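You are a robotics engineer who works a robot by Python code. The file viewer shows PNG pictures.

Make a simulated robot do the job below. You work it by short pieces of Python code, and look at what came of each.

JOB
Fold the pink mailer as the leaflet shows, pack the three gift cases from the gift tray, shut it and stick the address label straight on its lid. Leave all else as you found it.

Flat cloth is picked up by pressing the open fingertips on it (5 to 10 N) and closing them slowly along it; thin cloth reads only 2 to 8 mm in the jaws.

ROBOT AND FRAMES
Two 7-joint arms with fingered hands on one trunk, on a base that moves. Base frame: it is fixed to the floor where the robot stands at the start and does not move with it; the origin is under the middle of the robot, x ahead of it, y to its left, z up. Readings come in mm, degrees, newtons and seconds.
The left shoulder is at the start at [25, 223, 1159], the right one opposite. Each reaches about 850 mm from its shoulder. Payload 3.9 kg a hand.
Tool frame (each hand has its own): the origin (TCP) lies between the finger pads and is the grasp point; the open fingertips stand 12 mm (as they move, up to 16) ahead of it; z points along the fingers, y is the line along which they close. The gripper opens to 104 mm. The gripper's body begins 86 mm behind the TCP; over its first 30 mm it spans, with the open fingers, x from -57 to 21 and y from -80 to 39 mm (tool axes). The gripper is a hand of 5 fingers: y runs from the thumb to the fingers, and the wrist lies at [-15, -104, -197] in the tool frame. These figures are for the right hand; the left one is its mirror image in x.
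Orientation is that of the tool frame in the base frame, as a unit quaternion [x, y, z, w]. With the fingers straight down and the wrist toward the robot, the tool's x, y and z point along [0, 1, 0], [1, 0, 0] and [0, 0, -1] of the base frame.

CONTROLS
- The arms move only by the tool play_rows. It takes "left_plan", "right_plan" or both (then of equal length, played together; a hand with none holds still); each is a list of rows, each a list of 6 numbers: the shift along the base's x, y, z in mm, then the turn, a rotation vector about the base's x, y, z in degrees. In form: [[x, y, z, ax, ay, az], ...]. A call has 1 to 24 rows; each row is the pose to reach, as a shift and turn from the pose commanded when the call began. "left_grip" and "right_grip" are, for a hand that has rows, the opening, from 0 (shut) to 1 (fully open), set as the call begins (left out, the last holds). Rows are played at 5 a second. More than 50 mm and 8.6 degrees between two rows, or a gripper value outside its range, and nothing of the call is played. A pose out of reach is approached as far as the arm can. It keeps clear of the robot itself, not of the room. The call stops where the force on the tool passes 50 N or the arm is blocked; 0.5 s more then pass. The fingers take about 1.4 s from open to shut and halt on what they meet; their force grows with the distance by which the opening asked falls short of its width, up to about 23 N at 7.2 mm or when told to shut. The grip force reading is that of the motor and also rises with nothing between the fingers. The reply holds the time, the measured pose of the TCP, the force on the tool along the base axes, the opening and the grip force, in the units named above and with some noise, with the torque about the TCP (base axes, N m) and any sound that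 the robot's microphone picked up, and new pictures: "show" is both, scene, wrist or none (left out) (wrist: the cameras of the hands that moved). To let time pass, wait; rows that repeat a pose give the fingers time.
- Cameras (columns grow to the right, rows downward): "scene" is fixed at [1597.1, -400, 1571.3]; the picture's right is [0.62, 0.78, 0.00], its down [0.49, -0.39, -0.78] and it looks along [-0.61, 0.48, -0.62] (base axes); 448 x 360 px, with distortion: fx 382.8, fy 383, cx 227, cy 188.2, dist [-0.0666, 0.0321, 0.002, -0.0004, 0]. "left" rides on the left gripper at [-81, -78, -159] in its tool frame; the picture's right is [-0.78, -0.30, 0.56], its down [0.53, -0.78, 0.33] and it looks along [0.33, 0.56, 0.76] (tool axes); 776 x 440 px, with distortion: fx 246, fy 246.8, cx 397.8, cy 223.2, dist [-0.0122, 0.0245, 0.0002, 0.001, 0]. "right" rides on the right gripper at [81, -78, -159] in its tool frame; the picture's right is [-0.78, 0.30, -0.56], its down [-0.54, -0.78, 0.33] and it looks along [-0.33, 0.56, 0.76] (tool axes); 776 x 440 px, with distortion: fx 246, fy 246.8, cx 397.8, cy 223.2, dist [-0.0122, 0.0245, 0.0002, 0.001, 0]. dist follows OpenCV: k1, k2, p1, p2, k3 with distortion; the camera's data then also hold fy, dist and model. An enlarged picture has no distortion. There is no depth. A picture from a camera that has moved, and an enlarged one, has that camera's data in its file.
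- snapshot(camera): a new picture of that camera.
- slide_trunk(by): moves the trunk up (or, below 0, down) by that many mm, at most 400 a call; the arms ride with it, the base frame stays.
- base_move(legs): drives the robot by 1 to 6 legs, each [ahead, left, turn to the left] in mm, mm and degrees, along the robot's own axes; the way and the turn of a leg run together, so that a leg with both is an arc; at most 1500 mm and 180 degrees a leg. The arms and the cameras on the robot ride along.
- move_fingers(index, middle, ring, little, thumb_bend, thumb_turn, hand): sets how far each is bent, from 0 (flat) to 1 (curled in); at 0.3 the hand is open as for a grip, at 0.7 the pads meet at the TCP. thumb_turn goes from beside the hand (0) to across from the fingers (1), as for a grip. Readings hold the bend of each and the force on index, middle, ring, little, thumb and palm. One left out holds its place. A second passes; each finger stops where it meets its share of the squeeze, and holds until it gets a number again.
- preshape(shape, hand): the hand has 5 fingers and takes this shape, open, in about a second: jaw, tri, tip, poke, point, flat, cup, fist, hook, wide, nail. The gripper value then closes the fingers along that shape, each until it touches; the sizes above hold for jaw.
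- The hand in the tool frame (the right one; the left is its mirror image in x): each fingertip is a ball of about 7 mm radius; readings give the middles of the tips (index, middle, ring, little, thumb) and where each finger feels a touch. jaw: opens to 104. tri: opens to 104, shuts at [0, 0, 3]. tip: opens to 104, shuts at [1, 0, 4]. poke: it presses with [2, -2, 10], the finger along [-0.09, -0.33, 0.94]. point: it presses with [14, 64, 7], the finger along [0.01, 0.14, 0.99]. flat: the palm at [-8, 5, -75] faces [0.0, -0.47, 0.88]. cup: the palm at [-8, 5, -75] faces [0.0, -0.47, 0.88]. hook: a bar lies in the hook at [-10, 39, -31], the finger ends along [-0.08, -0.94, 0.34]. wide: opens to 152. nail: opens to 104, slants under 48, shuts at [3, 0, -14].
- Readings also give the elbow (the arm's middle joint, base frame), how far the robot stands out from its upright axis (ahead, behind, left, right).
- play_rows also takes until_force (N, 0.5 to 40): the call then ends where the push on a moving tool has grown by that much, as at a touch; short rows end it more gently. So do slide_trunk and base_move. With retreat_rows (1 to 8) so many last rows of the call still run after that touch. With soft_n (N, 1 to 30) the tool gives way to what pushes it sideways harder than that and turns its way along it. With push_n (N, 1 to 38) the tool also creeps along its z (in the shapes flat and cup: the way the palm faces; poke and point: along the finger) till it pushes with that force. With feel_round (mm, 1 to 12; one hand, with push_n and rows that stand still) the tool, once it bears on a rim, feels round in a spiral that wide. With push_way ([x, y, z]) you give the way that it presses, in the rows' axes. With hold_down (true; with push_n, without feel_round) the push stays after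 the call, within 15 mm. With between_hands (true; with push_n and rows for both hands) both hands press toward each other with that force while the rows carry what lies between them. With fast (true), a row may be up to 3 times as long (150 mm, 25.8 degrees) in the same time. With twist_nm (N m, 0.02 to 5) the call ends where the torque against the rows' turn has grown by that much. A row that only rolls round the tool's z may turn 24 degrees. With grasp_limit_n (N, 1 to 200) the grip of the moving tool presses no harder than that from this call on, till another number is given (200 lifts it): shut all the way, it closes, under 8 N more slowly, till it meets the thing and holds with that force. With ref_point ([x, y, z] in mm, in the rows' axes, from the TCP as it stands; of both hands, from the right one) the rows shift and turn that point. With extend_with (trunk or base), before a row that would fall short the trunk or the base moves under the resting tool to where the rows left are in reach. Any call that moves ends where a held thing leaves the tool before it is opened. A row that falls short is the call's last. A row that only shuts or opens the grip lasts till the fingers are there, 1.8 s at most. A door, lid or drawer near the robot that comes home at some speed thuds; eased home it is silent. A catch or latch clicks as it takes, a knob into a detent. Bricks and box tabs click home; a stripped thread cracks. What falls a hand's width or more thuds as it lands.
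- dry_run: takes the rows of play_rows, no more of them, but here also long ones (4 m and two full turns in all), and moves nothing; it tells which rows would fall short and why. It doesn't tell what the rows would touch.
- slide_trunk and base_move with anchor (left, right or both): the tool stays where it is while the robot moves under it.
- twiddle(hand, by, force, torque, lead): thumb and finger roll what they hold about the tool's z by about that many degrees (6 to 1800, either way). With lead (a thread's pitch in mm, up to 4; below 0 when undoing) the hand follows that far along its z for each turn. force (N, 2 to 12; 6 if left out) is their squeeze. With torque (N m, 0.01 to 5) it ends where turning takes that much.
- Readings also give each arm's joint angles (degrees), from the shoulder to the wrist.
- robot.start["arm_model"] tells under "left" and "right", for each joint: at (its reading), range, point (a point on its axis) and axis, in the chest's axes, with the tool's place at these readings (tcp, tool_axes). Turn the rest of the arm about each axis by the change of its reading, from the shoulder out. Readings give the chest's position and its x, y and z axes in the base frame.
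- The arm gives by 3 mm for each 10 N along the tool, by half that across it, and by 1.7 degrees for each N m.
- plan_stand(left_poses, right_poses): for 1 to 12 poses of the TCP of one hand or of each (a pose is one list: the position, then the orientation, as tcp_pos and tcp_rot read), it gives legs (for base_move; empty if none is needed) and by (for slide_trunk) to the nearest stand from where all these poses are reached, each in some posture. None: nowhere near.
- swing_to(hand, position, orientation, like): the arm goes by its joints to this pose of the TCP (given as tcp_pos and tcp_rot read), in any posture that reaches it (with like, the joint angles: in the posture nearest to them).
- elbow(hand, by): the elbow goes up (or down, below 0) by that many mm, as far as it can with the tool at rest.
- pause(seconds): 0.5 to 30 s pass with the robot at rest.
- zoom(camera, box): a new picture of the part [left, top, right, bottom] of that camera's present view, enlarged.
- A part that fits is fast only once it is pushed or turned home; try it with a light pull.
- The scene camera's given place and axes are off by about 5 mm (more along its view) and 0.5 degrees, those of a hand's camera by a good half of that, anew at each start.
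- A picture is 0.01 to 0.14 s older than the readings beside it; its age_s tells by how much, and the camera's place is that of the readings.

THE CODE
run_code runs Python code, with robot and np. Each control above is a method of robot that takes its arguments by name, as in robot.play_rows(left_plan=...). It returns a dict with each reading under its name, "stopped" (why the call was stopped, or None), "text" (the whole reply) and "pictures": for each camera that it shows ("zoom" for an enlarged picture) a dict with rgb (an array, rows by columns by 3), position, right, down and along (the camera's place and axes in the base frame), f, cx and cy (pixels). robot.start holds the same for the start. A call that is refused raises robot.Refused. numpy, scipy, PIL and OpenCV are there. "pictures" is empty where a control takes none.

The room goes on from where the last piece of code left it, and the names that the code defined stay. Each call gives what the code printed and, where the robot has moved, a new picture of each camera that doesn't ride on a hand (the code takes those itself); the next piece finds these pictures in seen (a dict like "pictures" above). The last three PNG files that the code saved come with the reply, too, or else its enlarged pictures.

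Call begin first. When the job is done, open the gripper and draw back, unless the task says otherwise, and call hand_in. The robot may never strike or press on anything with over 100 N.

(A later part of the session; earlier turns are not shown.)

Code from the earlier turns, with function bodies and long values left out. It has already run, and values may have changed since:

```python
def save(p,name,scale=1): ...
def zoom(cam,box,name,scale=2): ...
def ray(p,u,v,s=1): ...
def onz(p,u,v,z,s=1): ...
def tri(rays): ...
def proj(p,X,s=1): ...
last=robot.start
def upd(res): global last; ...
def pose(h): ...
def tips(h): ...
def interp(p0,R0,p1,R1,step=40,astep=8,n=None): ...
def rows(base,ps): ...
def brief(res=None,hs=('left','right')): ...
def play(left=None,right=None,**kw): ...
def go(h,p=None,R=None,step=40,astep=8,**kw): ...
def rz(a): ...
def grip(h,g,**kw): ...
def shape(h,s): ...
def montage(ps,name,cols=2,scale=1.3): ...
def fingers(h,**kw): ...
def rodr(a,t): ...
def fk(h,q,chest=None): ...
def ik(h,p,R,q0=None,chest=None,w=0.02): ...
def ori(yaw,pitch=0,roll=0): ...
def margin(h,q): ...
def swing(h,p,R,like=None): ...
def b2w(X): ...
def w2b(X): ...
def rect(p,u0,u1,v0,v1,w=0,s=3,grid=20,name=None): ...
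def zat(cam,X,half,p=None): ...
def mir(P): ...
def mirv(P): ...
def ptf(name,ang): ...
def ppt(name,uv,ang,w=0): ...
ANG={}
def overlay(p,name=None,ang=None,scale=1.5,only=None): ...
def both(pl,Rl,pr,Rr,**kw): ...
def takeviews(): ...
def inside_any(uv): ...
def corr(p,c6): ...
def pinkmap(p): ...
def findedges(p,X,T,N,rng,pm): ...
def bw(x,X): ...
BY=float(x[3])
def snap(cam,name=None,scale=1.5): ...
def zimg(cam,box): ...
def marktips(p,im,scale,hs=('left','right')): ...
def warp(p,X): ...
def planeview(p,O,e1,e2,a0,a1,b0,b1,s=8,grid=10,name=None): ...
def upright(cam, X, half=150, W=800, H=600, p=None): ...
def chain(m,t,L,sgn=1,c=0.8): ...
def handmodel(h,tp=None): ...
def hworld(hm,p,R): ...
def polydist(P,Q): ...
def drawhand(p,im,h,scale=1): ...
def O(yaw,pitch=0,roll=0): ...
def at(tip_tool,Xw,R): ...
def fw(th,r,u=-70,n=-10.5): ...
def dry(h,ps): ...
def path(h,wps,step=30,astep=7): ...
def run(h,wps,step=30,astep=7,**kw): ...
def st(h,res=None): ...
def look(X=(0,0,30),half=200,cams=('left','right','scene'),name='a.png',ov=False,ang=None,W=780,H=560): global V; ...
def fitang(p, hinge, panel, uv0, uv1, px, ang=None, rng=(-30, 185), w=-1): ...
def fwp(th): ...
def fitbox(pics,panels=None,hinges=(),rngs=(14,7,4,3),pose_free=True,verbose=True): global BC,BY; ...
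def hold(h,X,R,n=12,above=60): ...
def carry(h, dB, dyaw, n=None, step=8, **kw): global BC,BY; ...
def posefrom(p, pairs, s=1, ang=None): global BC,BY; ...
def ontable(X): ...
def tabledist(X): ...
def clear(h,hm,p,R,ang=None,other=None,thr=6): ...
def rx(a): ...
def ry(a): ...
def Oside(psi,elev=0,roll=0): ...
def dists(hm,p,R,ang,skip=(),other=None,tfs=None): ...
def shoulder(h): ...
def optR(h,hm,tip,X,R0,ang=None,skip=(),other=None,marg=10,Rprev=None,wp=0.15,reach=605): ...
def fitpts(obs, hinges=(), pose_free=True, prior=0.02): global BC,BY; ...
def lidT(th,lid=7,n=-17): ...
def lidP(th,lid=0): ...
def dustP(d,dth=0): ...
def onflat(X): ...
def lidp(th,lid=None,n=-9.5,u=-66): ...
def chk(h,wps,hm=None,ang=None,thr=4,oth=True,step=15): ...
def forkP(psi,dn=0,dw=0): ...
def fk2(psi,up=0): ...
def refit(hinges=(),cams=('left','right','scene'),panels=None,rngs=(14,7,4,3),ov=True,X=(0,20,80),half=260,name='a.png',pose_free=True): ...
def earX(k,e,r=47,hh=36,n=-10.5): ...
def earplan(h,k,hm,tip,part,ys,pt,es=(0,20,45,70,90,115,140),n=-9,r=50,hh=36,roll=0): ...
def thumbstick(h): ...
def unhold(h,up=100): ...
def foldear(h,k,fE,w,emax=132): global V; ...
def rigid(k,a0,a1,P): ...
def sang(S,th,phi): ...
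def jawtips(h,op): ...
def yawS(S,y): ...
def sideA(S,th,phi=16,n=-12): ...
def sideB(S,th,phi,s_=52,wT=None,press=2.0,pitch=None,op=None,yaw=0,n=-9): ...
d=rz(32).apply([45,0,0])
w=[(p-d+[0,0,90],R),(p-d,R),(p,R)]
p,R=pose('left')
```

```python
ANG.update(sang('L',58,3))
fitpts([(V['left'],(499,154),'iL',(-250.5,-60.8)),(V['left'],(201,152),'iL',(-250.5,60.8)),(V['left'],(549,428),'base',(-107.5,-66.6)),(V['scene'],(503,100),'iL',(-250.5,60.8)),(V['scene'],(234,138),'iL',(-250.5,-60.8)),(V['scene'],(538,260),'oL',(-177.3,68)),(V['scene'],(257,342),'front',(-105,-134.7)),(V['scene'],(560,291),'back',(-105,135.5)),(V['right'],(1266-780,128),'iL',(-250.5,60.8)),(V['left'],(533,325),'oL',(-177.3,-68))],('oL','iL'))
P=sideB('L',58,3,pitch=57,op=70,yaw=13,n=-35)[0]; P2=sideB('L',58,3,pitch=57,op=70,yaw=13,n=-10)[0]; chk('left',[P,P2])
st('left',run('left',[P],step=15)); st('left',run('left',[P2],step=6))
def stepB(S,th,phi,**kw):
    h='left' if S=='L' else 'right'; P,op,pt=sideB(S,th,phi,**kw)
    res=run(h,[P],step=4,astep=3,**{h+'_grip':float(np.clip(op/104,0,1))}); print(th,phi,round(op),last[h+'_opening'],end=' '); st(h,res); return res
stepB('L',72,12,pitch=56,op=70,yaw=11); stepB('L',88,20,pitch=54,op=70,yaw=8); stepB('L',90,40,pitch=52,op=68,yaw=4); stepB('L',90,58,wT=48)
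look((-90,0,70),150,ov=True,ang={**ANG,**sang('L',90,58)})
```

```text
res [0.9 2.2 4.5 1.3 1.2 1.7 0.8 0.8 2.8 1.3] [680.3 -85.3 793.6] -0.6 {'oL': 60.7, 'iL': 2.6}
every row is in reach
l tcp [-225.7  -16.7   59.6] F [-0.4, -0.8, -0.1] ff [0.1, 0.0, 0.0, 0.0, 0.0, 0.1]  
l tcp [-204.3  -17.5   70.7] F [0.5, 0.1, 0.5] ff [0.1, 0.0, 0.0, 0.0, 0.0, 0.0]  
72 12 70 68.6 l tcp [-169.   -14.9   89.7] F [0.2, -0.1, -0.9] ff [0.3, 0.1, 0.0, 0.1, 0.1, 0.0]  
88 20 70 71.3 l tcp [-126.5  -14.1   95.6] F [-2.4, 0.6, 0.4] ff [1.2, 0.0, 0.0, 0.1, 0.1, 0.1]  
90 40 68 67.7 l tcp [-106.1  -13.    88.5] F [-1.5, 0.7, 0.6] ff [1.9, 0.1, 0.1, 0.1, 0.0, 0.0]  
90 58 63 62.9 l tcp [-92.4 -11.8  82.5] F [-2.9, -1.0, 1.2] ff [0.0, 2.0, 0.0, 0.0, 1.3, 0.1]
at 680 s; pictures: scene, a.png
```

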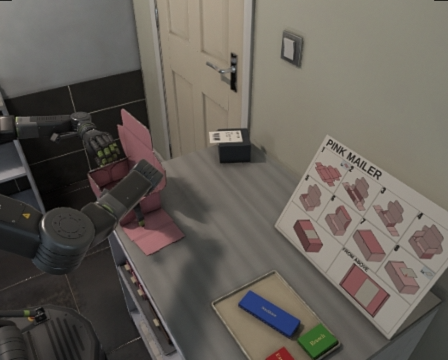

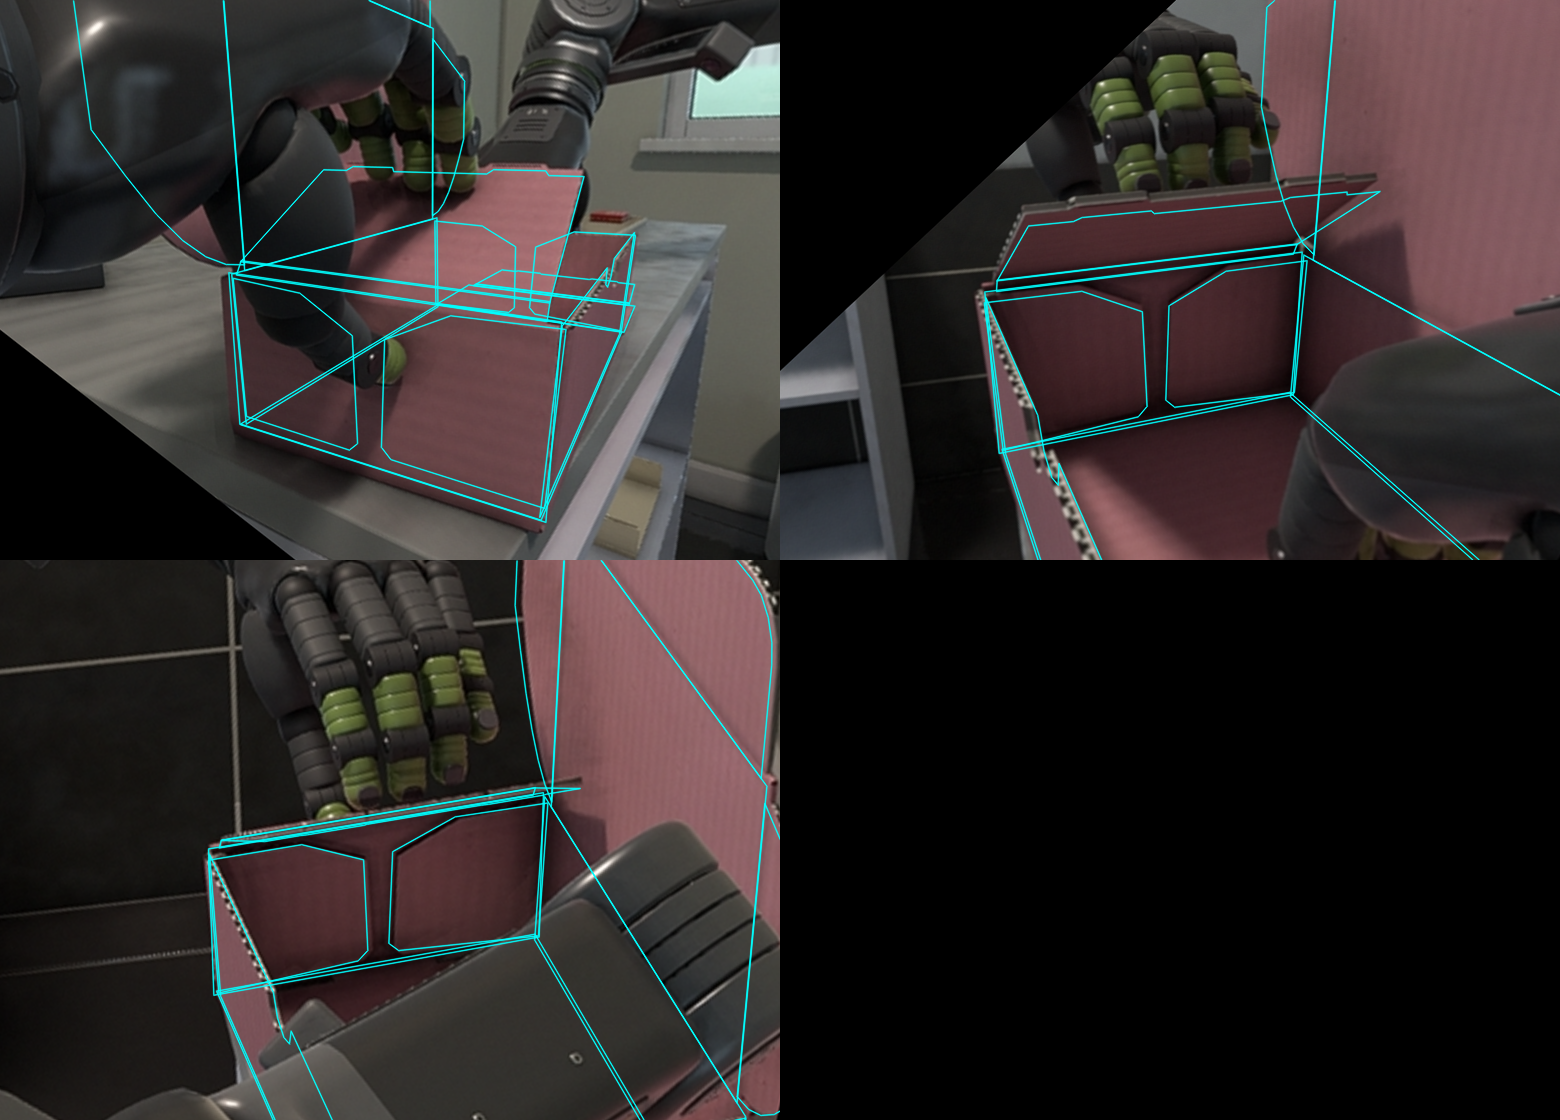

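```python
for phi,kw in ((75,dict(wT=48)),(92,dict(wT=48)),(110,dict(wT=46)),(128,dict(wT=40))):
    res=stepB('L',90,phi,press=3,**kw)
    if res['stopped'] or max(last['left_finger forces'])>14: break
look((-90,0,50),130,ov=True,ang={**ANG,**sang('L',90,phi)})
```

```text
90 75 59 56.5 l tcp [-87.9  -9.8  75.9] F [-4.8, -0.8, 3.5] ff [0.0, 1.9, 0.0, 0.0, 3.6, 0.1]  
90 92 55 56.3 l tcp [-82.7 -11.3  66.5] F [-4.1, -0.3, 2.8] ff [0.1, 1.5, 0.0, 0.1, 4.3, 0.0]  
90 110 49 48.3 l tcp [-83.4 -11.5  58.5] F [-5.4, 0.3, 2.8] ff [0.7, 1.1, 0.1, 0.1, 6.1, 0.1]  
90 128 42 42.1 l tcp [-85.5 -10.1  47.7] F [-4.8, 0.0, 5.3] ff [1.0, 0.9, 0.0, 0.0, 6.5, 0.0]
at 686 s; pictures: scene, a.png
```

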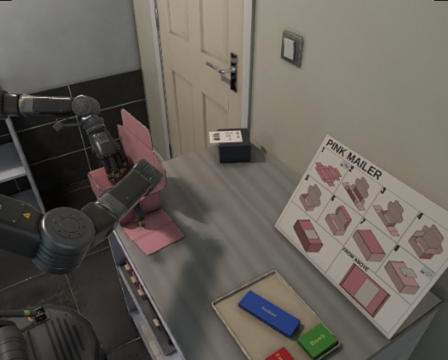

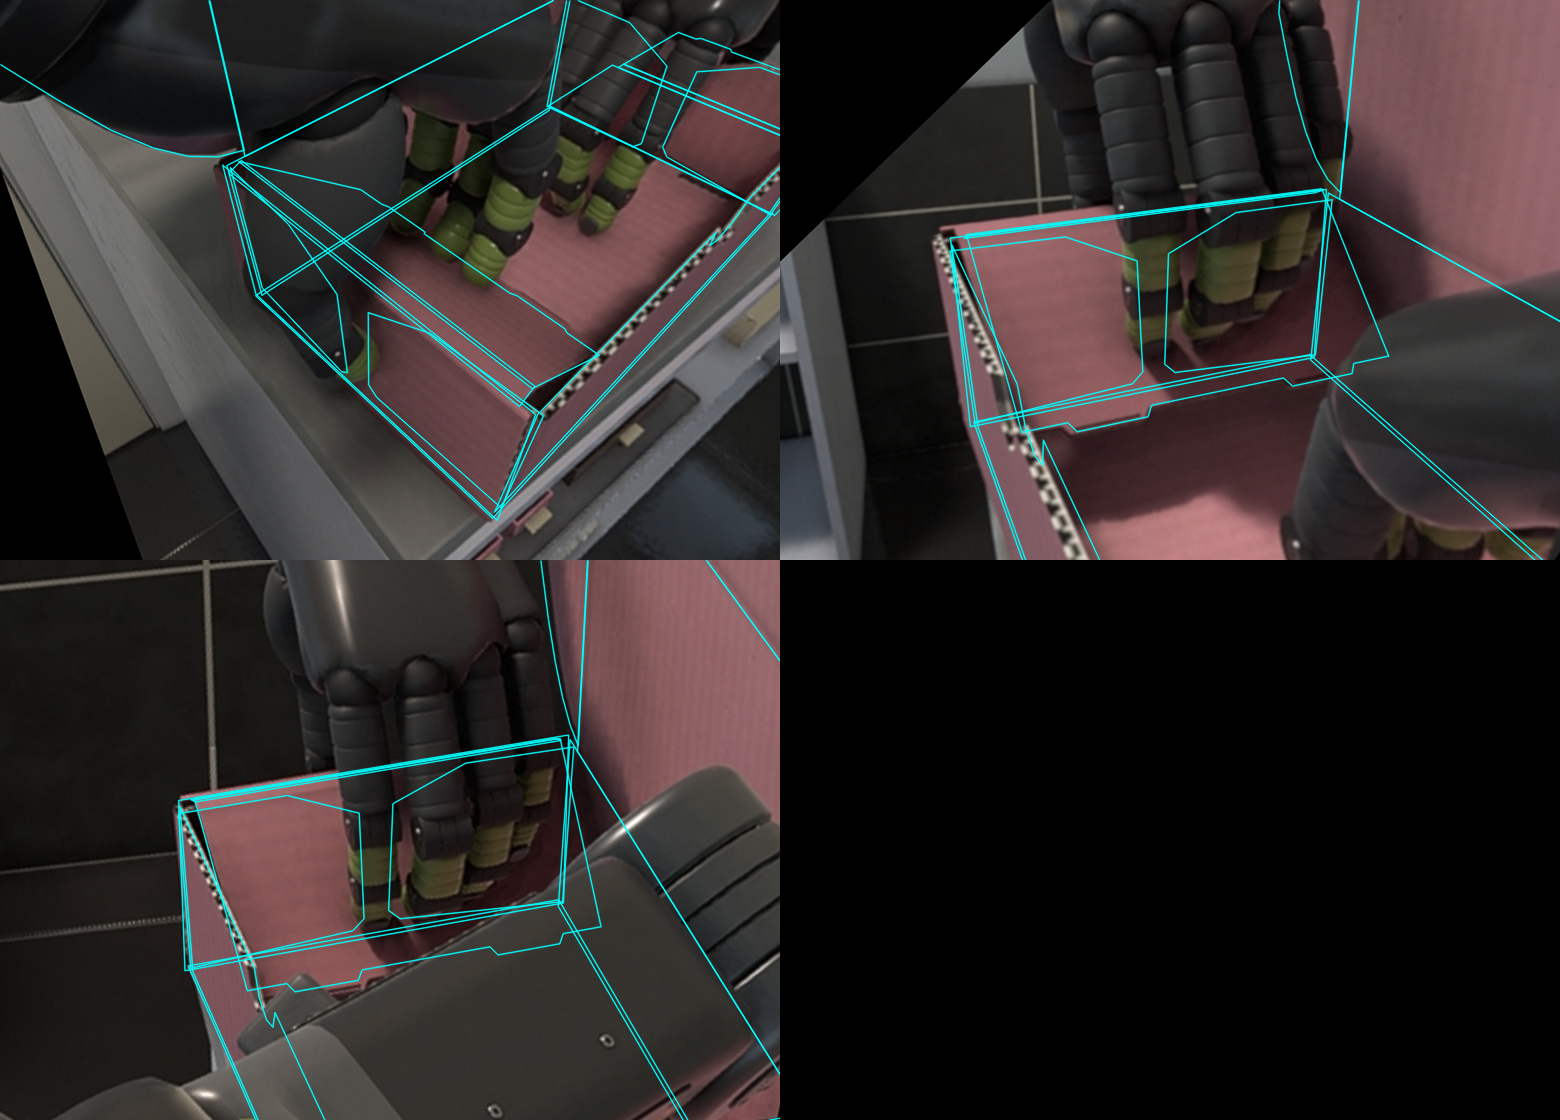

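```python
KNOWN=set(robot.start.keys())
def st(h,res=None):
    s=(res or {}).get('stopped'); ex={k:v for k,v in (res or {}).items() if k not in KNOWN and not any(x in k for x in('touch','mean force','joints allow','still pressing'))}
    print(h[0],'tcp',w2b(pose(h)[0]),'F',last[h+'_contact_force'],'ff',last[h+'_finger forces'],s or '',ex or '')
for phi,kw in ((145,dict(wT=32,s_=51)),(160,dict(wT=26,s_=49)),(170,dict(wT=23,s_=48)),(178,dict(wT=22,s_=47))):
    res=stepB('L',90,phi,press=2,**kw)
    if res['stopped'] or max(last['left_finger forces'])>16: break
print(res['text'][:600]); print(last['left_touch'])
look((-90,0,40),110,ov=False)
```

```text
90 145 33 33.5 l tcp [-92.9  -9.9  37.7] F [-9.2, -0.1, 9.6] ff [2.0, 0.2, 0.0, 0.0, 11.4, 0.0]  
90 160 22 26.7 l tcp [-96.6 -10.8  30.1] F [-12.4, 0.4, 13.0] ff [6.2, 1.8, 0.1, 0.0, 20.6, 0.0]  
time_s: 688.3
left_tcp_pos: [583.6, -95.1, 823.7]
left_tcp_rot: [0.711, 0.703, 0.006, 0.005]
left_contact_force: [-12.4, 0.4, 13.0]
left_moment: [-0.01, 0.15, 0.04]
left_opening: 26.7
left_finger_force: 19.4
left_shape: jaw
left_bend: [0.65, 0.64, 0.62, 0.62, 0.6, 1.0]
left_finger forces: [6.2, 1.8, 0.1, 0.0, 20.6, 0.0]
left_fingertips: [[-5.4, 15.7, 2.5], [11.4, 17.4, 2.1], [28.6, 17.7, 0.0], [41.9, 20.2, -11.3], [1.5, -17.0, 1.3]]
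left_touch: [[-5.2, 11.1, 4.0], [11.9, 11.5, 3.7], -, -, [1.2, -11.9, 1.3]]
left_joint angles: [49.2, 32.2, -61.1, 79.4, 86.5, -63.2, -55.9]
left_elbow: [285.8, -3
[[-5.2, 11.1, 4.0], [11.9, 11.5, 3.7], None, None, [1.2, -11.9, 1.3]]
at 688 s; pictures: scene, a.png
```

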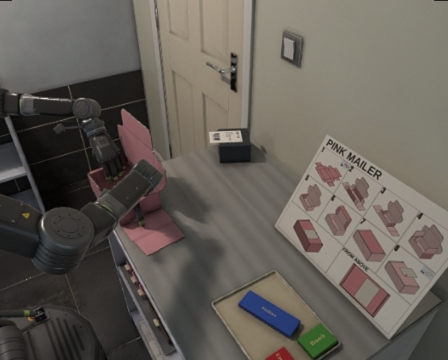

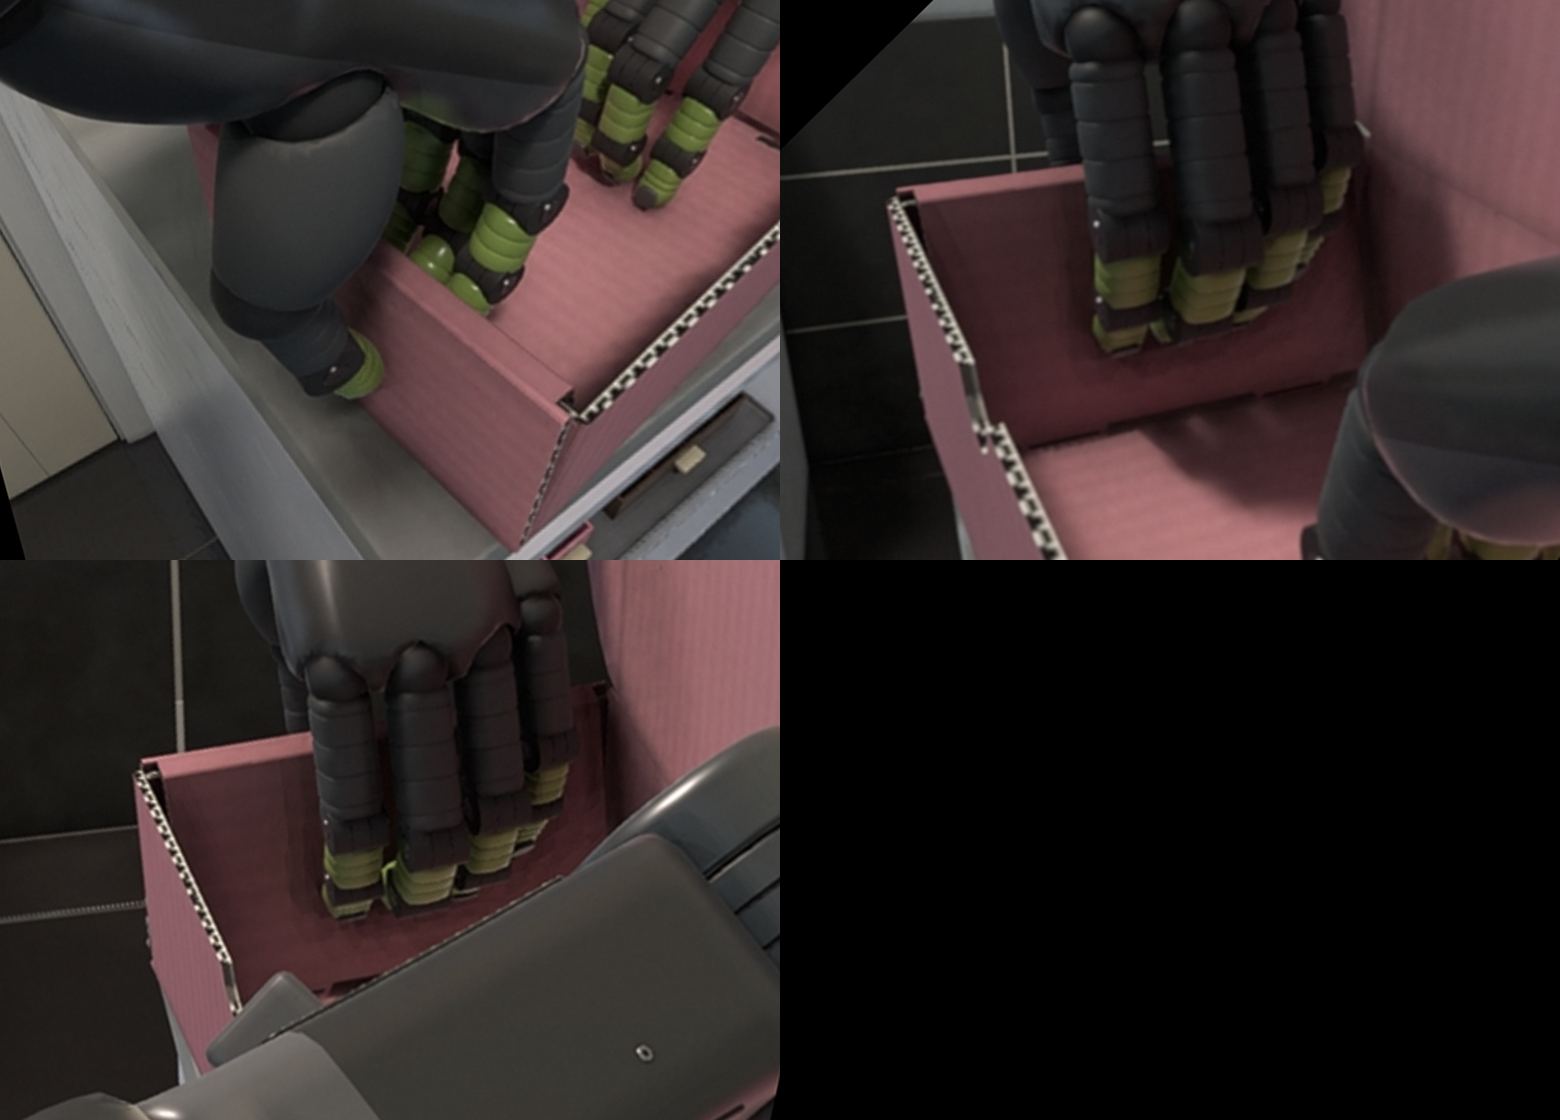

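```python
def sq(h,du,dw,g,n=4):
    d=rz(BY).apply([du,0,dw]); kw={} if g is None else {h+'_grip':g}
    res=upd(robot.play_rows(**{h+'_plan':[[*(d*min(1,(k+1)/(n-1))),0,0,0] for k in range(n)]},**kw)); print(last[h+'_opening'],end=' '); st(h,res); return res
sq('left',-3.5,3.5,None); sq('left',-4,1,14/104); sq('left',-3,0,8/104); print(last['left_touch'])
```

```text
27.0 l tcp [-97.9 -11.2  33. ] F [-6.1, 1.2, 5.6] ff [2.8, 0.8, 0.1, 0.0, 10.3, 0.1]  
22.4 l tcp [-98.3 -12.1  33.2] F [-2.6, 2.3, 3.6] ff [7.6, 5.1, 2.4, 0.0, 18.3, 0.1]  
21.7 l tcp [-99.1 -11.   33.5] F [1.5, 3.8, 1.8] ff [8.4, 6.0, 2.5, 0.0, 17.1, 0.0]  
[[-6.0, 12.5, 4.0], [12.5, 11.8, 4.3], [28.1, 11.2, 0.6], None, [0.4, -9.6, 1.0]]
at 692 s; pictures: scene
```

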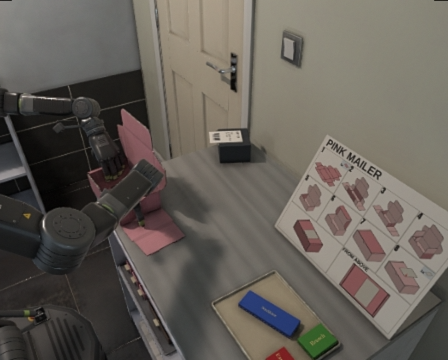

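```python
o=[upright('left',b2w([-104,-60,66]),35),upright('right',b2w([-85,20,3]),55),upright('right',b2w([-100,-55,60]),40),upright('scene',b2w([-100,-55,55]),50)]
montage(o,'a.png',2,1); print(last['left_fingertips'],last['left_bend'],last['left_finger_force'])
```

```text
[[-5.8, 16.2, 3.7], [11.4, 15.9, 2.3], [27.5, 15.2, -0.5], [42.3, 16.4, -12.1], [0.1, -15.2, 2.4]] [0.65, 0.64, 0.64, 0.65, 0.62, 1.0] 22.9
at 692 s; pictures: a.png
```

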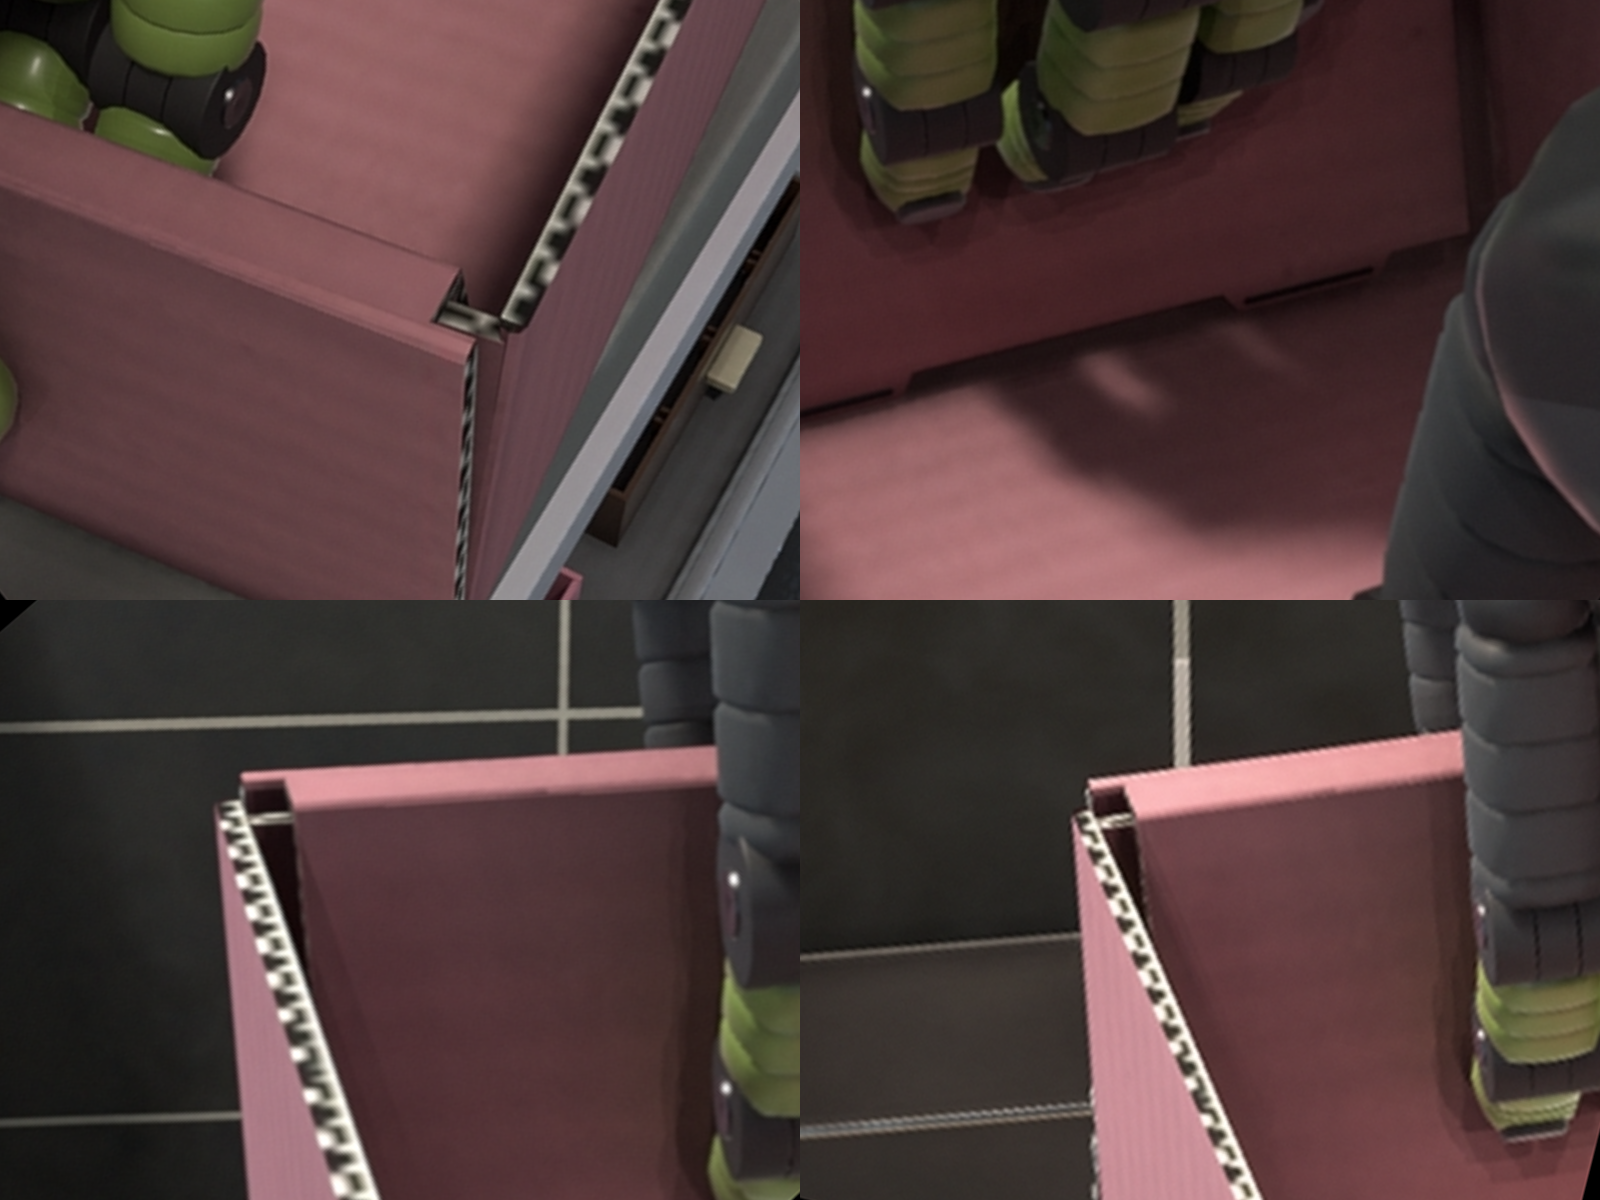

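```python
def rollp(h,dp,du=0,dw=0,n=5,**kw):
    s=1 if h=='left' else -1
    ax=rz(BY).apply([0,-s,0]); d=rz(BY).apply([du,0,dw])
    res=upd(robot.play_rows(**{h+'_plan':[[*(d*min(1,(k+1)/(n-1))),*(ax*dp*min(1,(k+1)/(n-1)))] for k in range(n)]},**kw)); print(last[h+'_opening'],end=' '); st(h,res); return res
for k in range(3):
    rollp('left',6,-0.7,1.2,left_grip=0)
    if last['left_opening']<12: break
```

```text
18.5 l tcp [-102.6  -11.    32.5] F [-2.1, 3.8, 1.1] ff [8.7, 4.8, 1.5, 0.1, 17.2, 0.0]  
14.8 l tcp [-105.   -12.1   31.7] F [-3.4, 2.4, 0.4] ff [7.4, 4.9, 1.1, 0.8, 17.7, 0.0]  
13.8 l tcp [-105.1  -12.5   32.2] F [-3.7, 1.9, 0.7] ff [7.5, 5.8, 1.0, 2.5, 20.4, 0.0]
at 696 s; pictures: scene
```

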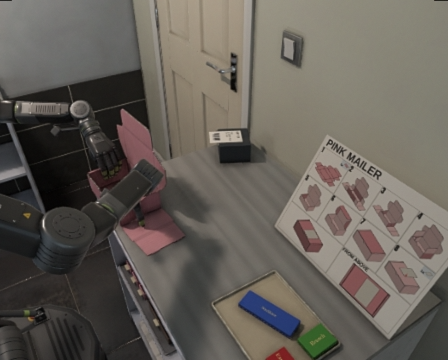

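```python
def lookL():
    o=[upright('left',b2w([-104,-50,50]),55),upright('right',b2w([-95,0,3]),75),upright('right',b2w([-100,-55,50]),50),upright('scene',b2w([-100,-45,40]),70)]
    montage(o,'a.png',2,1); print(last['left_touch'],w2b(tips('left')))
lookL()
```

```text
[[-6.3, 5.5, 1.3], [11.1, 5.8, 0.5], [26.9, 6.5, -3.1], [42.0, 10.1, -14.3], [-0.8, -4.9, 2.9]] [[ -95.3  -18.3   33.5]
 [ -95.4   -1.4   34.7]
 [ -93.9   14.5   37.1]
 [ -95.    30.4   48.4]
 [-113.9  -12.3   28.8]]
at 696 s; pictures: a.png
```

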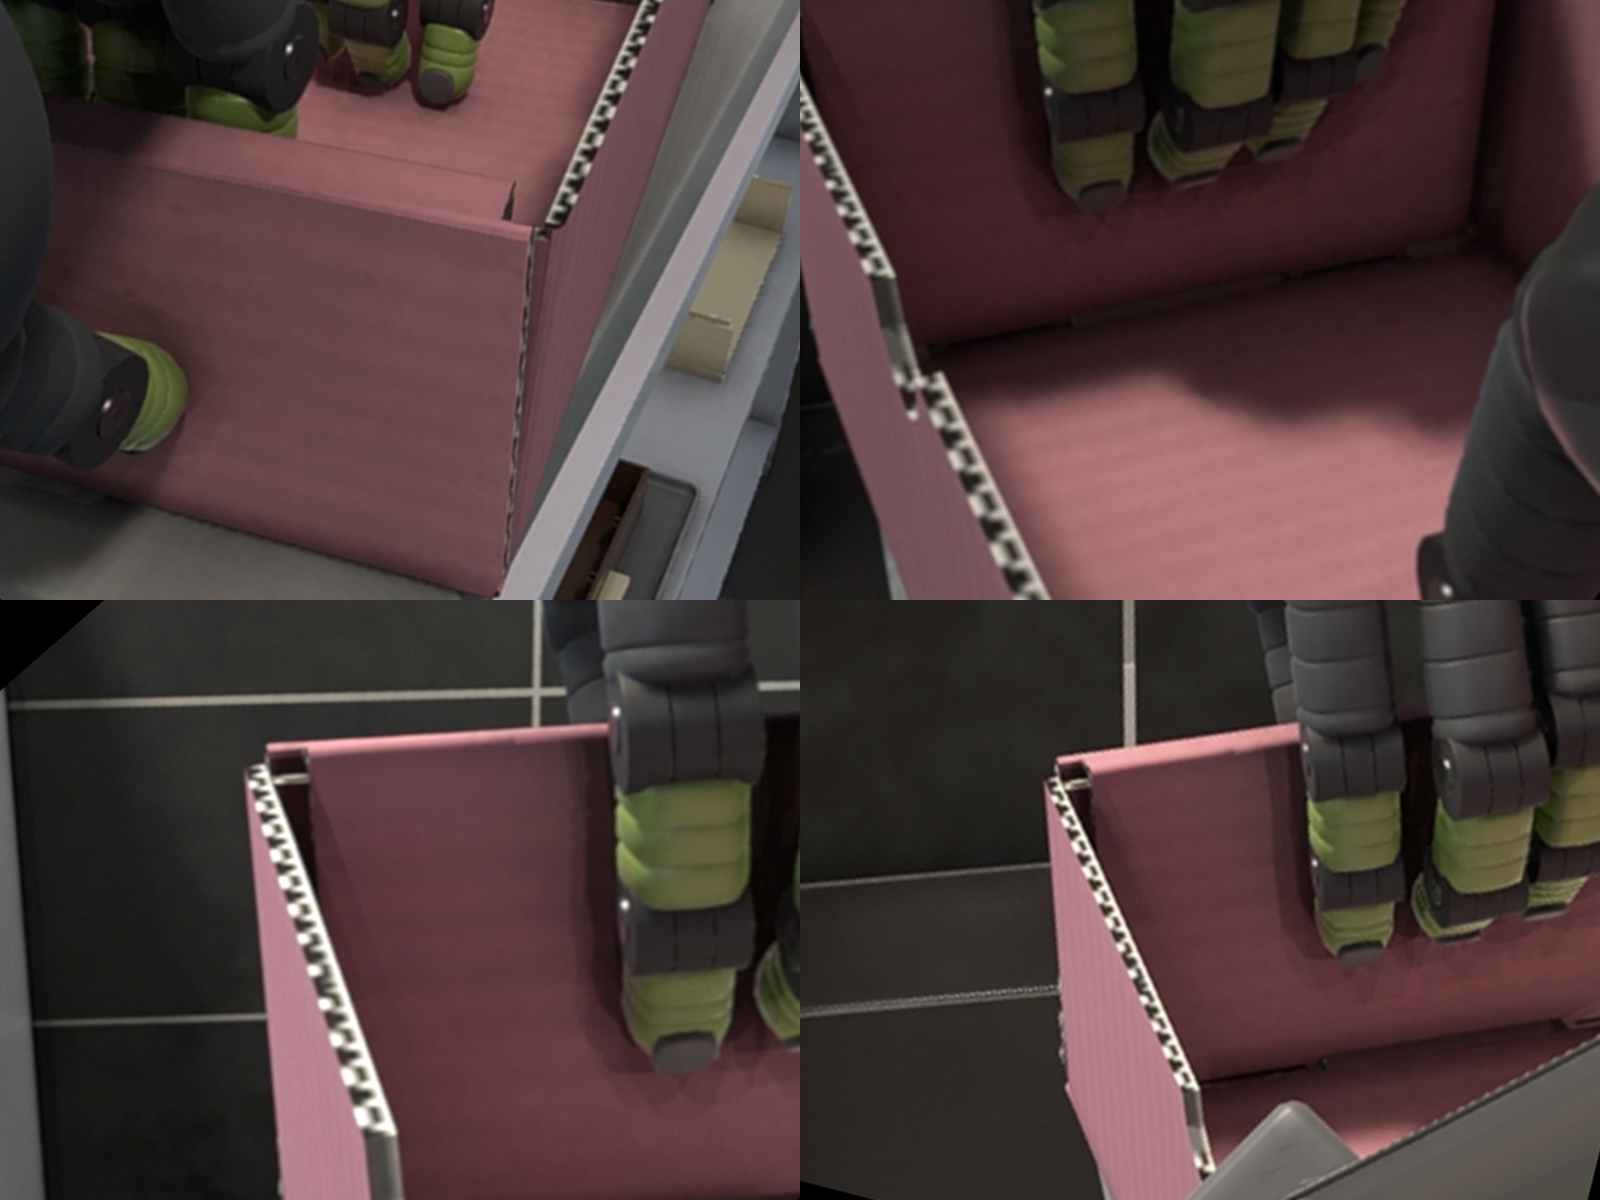

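```python
for k in range(3):
    res=rollp('left',-6,0,-1.0,left_grip=0)
print(res['text'][-500:])
lookL()
```

```text
13.6 l tcp [-104.8  -12.5   32.2] F [-2.8, 1.9, -0.5] ff [6.9, 5.5, 0.8, 0.9, 16.7, 0.1]  
12.6 l tcp [-103.4  -12.9   32.9] F [-2.2, 1.7, 0.8] ff [7.3, 6.3, 1.0, 0.1, 17.1, 0.0]  
9.5 l tcp [-103.6  -12.7   32.6] F [-0.5, 2.4, 3.9] ff [8.1, 7.0, 0.7, 0.7, 17.1, 0.0]  
.7, 2.8]]
right_touch: [-, [-9.4, 55.8, 11.4], -, -, [4.2, -58.7, 10.2]]
right_joint angles: [54.9, 30.0, -71.9, 72.2, 94.7, -57.8, -62.6]
right_elbow: [1040.2, -340.3, 1064.4]
left joints allow a turn about the tool's z of: [130.0, -150.0]
trunk travel left (down, up): [-342.0, 49.0]
robot x, y, heading: [651.8, -570.2, 86.5]
stands out: [545.0, 340.0, 468.0, 447.0]
chest position: [649.4, -597.6, 1229.4]
chest axes: [[0.0661, 0.9978, -0.0096], [-0.9978, 0.0661, -0.0003], [0.0004, 0.0096, 1.0]]
[[-5.8, 3.9, 2.0], [10.1, 3.9, 0.8], [26.9, 3.9, -0.8], [42.1, 4.0, -13.0], [0.0, -6.0, 2.1]] [[ -95.3  -18.7   29.2]
 [ -94.3   -2.5   31.8]
 [ -94.8   14.6   33.3]
 [ -94.6   29.1   45.8]
 [-114.4  -13.    29.8]]
at 700 s; pictures: scene, a.png
```

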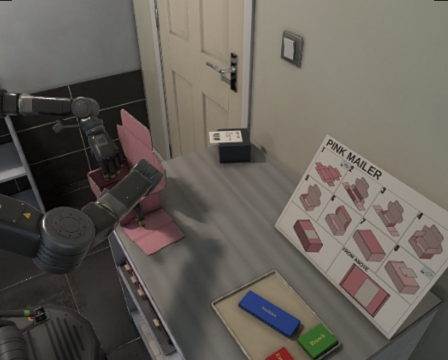

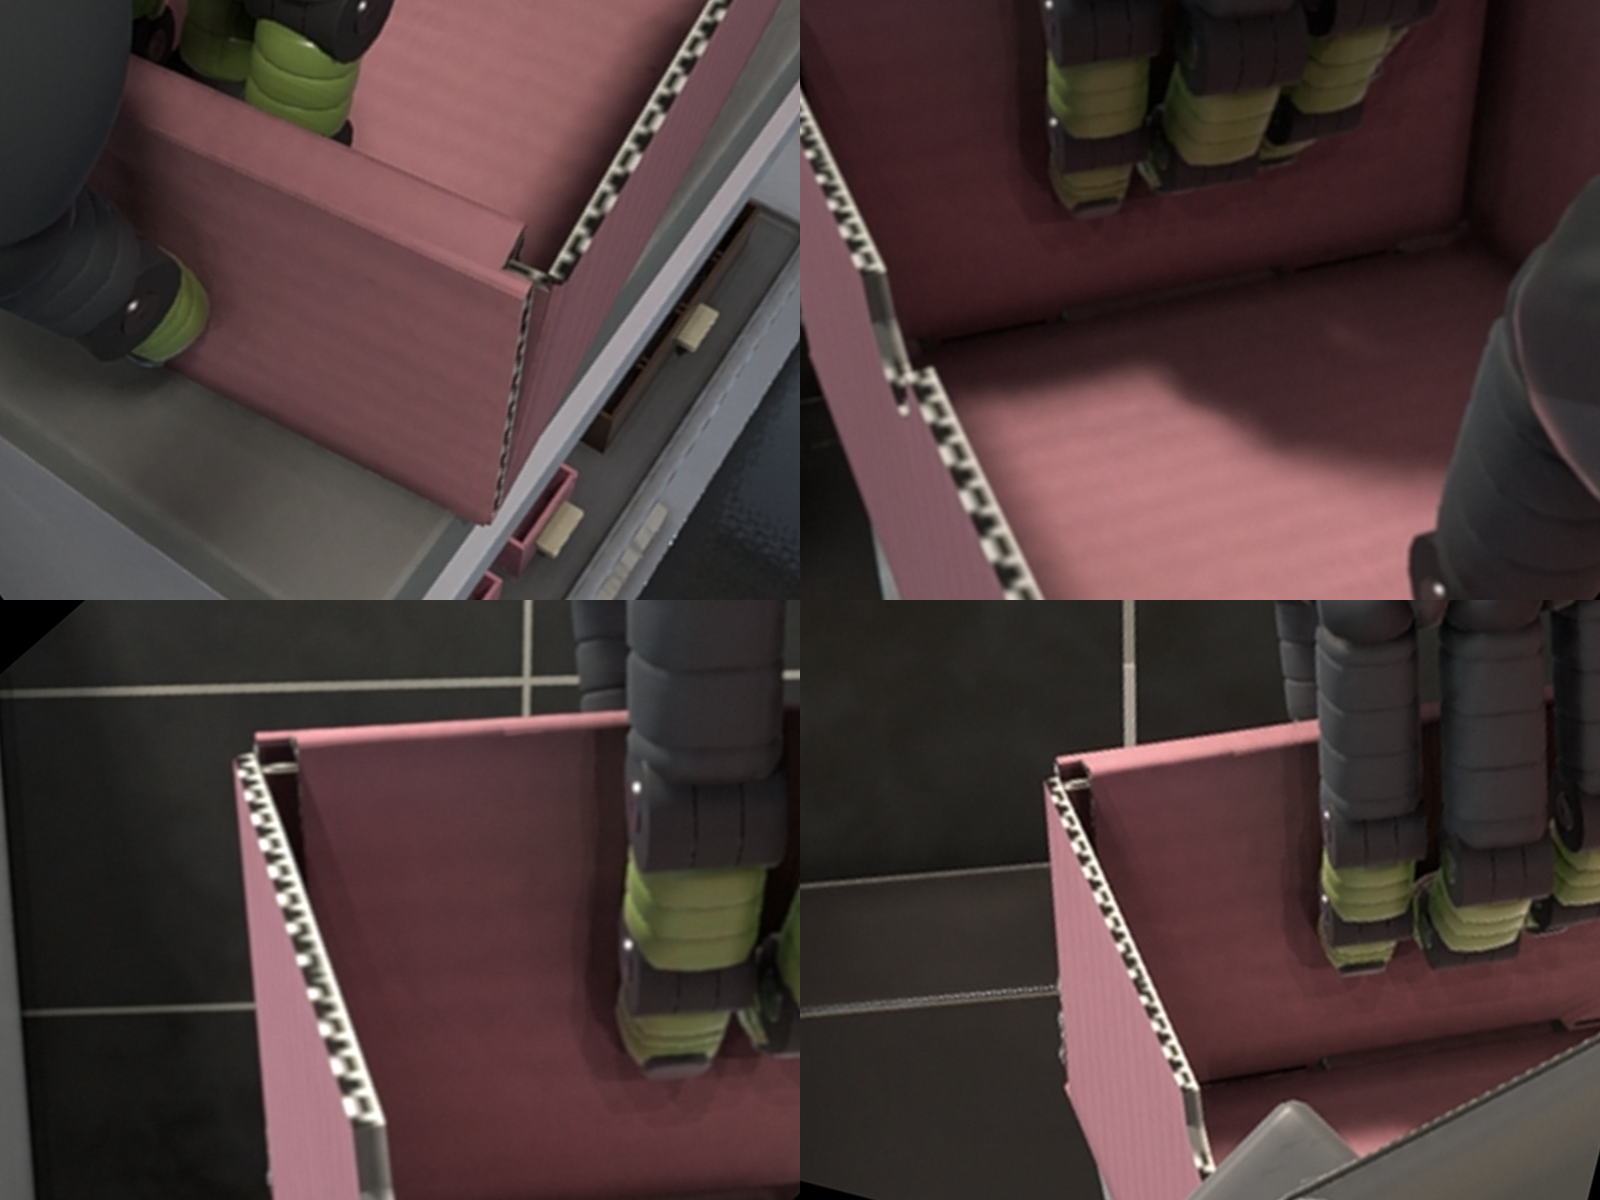

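```python
print([k for k in last if k not in KNOWN]); print(res['text'])
res=sq('left',0,0,20/104,5)
lookL()
```

```text
["right joints allow a turn about the tool's z of", 'left_mean force', 'right_mean force', "left joints allow a turn about the tool's z of", 'left hand out of reach, approached as far as the arm can', 'right_touch', 'stopped in row 7 (right hand)', 'right_still pressing with', 'left_touch', 'stopped in row 3 (right hand)', 'stopped in row 19 (right hand)', 'stopped in row 5 (right hand)', 'stopped in row 10 (left hand)', 'stopped in row 4 (right hand)', 'stopped in row 9 (left hand)', 'stopped in row 5 (left hand)', 'left_still pressing with']
time_s: 699.9
left_tcp_pos: [576.5, -96.9, 826.2]
left_tcp_rot: [0.711, 0.703, 0.007, 0.009]
left_contact_force: [-0.5, 2.4, 3.9]
left_moment: [-0.02, 0.02, -0.04]
left_opening: 9.5
left_finger_force: 22.9
left_shape: jaw
left_bend: [0.7, 0.71, 0.7, 0.7, 0.67, 1.0]
left_finger forces: [8.1, 7.0, 0.7, 0.7, 17.1, 0.0]
left_fingertips: [[-6.0, 8.3, 3.6], [10.2, 9.3, 1.0], [27.3, 8.8, -0.6], [41.8, 9.3, -13.1], [-0.3, -10.8, 2.6]]
left_touch: [[-5.8, 3.9, 2.0], [10.1, 3.9, 0.8], [26.9, 3.9, -0.8], [42.1, 4.0, -13.0], [0.0, -6.0, 2.1]]
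left_joint angles: [48.2, 33.2, -59.6, 80.2, 86.9, -64.0, -56.5]
left_elbow: [281.2, -312.4, 1043.6]
right_tcp_pos: [769.7, -97.1, 802.8]
right_tcp_rot: [-0.681, 0.732, 0.007, -0.003]
right_contact_force: [0.2, -1.9, 15.9]
right_still pressing with: 16
right_moment: [0.09, 0.26, 0.18]
right_opening: 89.8
right_finger_force: 0.0
right_shape: jaw
right_bend: [0.34, 0.34, 0.34, 0.35, 0.37, 0.98]
right_finger forces: [0.0, 10.6, 0.1, 0.0, 5.3, 0.0]
right_fingertips: [[6.7, 53.8, 3.6], [-11.5, 53.6, 3.4], [-27.1, 54.1, 0.9], [-43.7, 52.7, -16.7], [1.1, -52.7, 2.8]]
right_touch: [-, [-9.4, 55.8, 11.4], -, -, [4.2, -58.7, 10.2]]
right_joint angles: [54.9, 30.0, -71.9, 72.2, 94.7, -57.8, -62.6]
right_elbow: [1040.2, -340.3, 1064.4]
left joints allow a turn about the tool's z of: [130.0, -150.0]
trunk travel left (down, up): [-342.0, 49.0]
robot x, y, heading: [651.8, -570.2, 86.5]
stands out: [545.0, 340.0, 468.0, 447.0]
chest position: [649.4, -597.6, 1229.4]
chest axes: [[0.0661, 0.9978, -0.0096], [-0.9978, 0.0661, -0.0003], [0.0004, 0.0096, 1.0]]
21.1 l tcp [-103.1  -12.6   34.1] F [0.0, 0.1, 0.7] ff [0.0, 0.0, 0.1, 0.0, 0.1, 0.1]  {'heard': 'click, click'}
[[-5.8, 3.9, 2.0], [10.1, 3.9, 0.8], [26.9, 3.9, -0.8], [42.1, 4.0, -13.0], [0.0, -6.0, 2.1]] [[ -85.7  -18.1   30.6]
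 [ -86.4   -1.6   30.8]
 [ -86.3   14.3   34.5]
 [ -83.6   30.7   47.2]
 [-120.4  -12.2   31. ]]
at 703 s; pictures: scene, a.png
```

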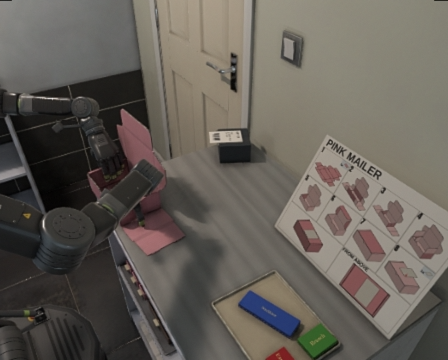

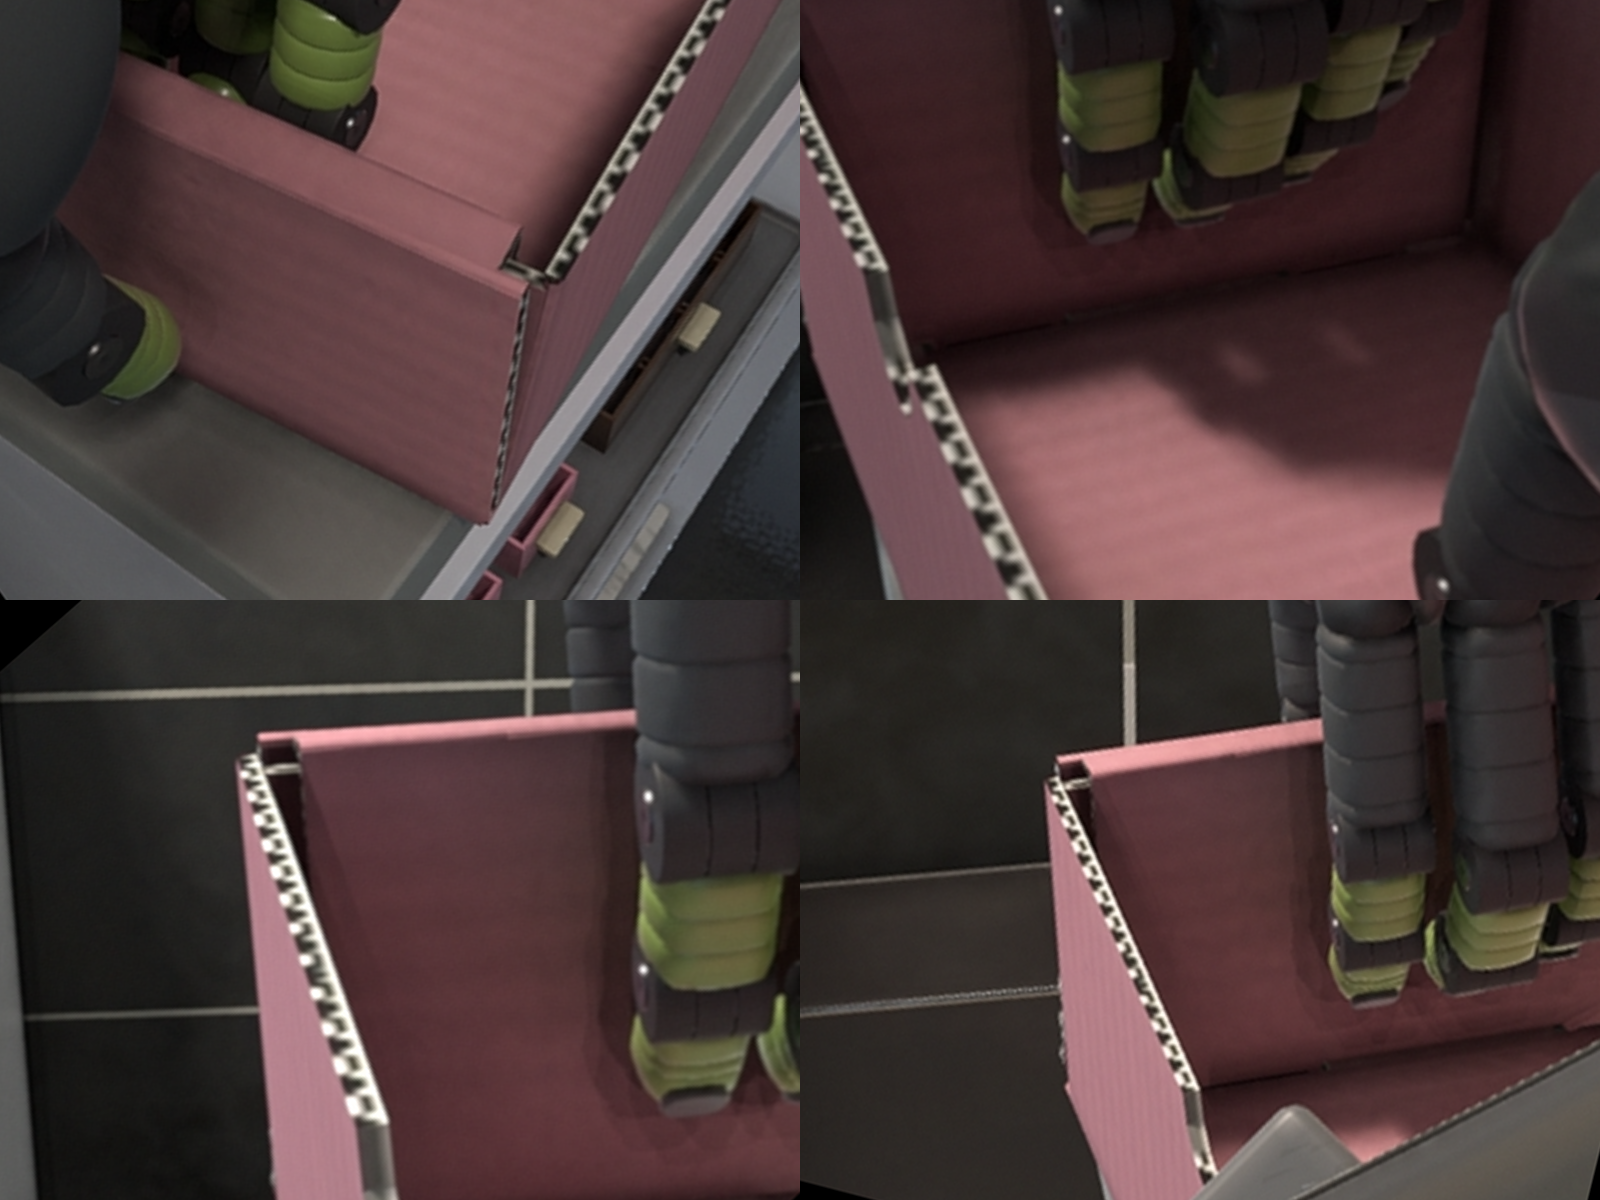

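```python
ANG.update(sang('L',90,180))
unhold('right',130); run('right',[(b2w([290,-50,170]),O(160,10))])
go('left',b2w([-104.3,-11,38]),O(0,0),step=4); grip('left',0,grasp_limit_n=14); st('left')
res=carry('left',[35,-22,0],-11,step=4); st('left',res)
grip('left',0.3,grasp_limit_n=200); go('left',pose('left')[0]+[0,0,70],step=12); run('left',[(b2w([-230,-50,170]),O(15,5))])
NOF=['base','back','lid','tuck','dL','dR','oR','bR','iR']
refit(('back','lid'),panels=NOF,X=(60,0,40),half=260,rngs=(20,12,7,4,3))
```

```text
l tcp [-105.9  -13.9   37.5] F [-0.2, -0.9, -0.6] ff [7.0, 3.9, 1.5, 0.0, 12.4, 0.0]  
l tcp [-104.1  -14.3   36.7] F [0.3, 0.9, 0.1] ff [8.8, 3.6, 1.1, 0.0, 13.5, 0.0]  
fit [57, 68, 63] res 0.29 [715.1 -93.7 793.6] -2.38 {'back': 88.7, 'lid': -0.7}
at 719 s; pictures: scene, a.png
```

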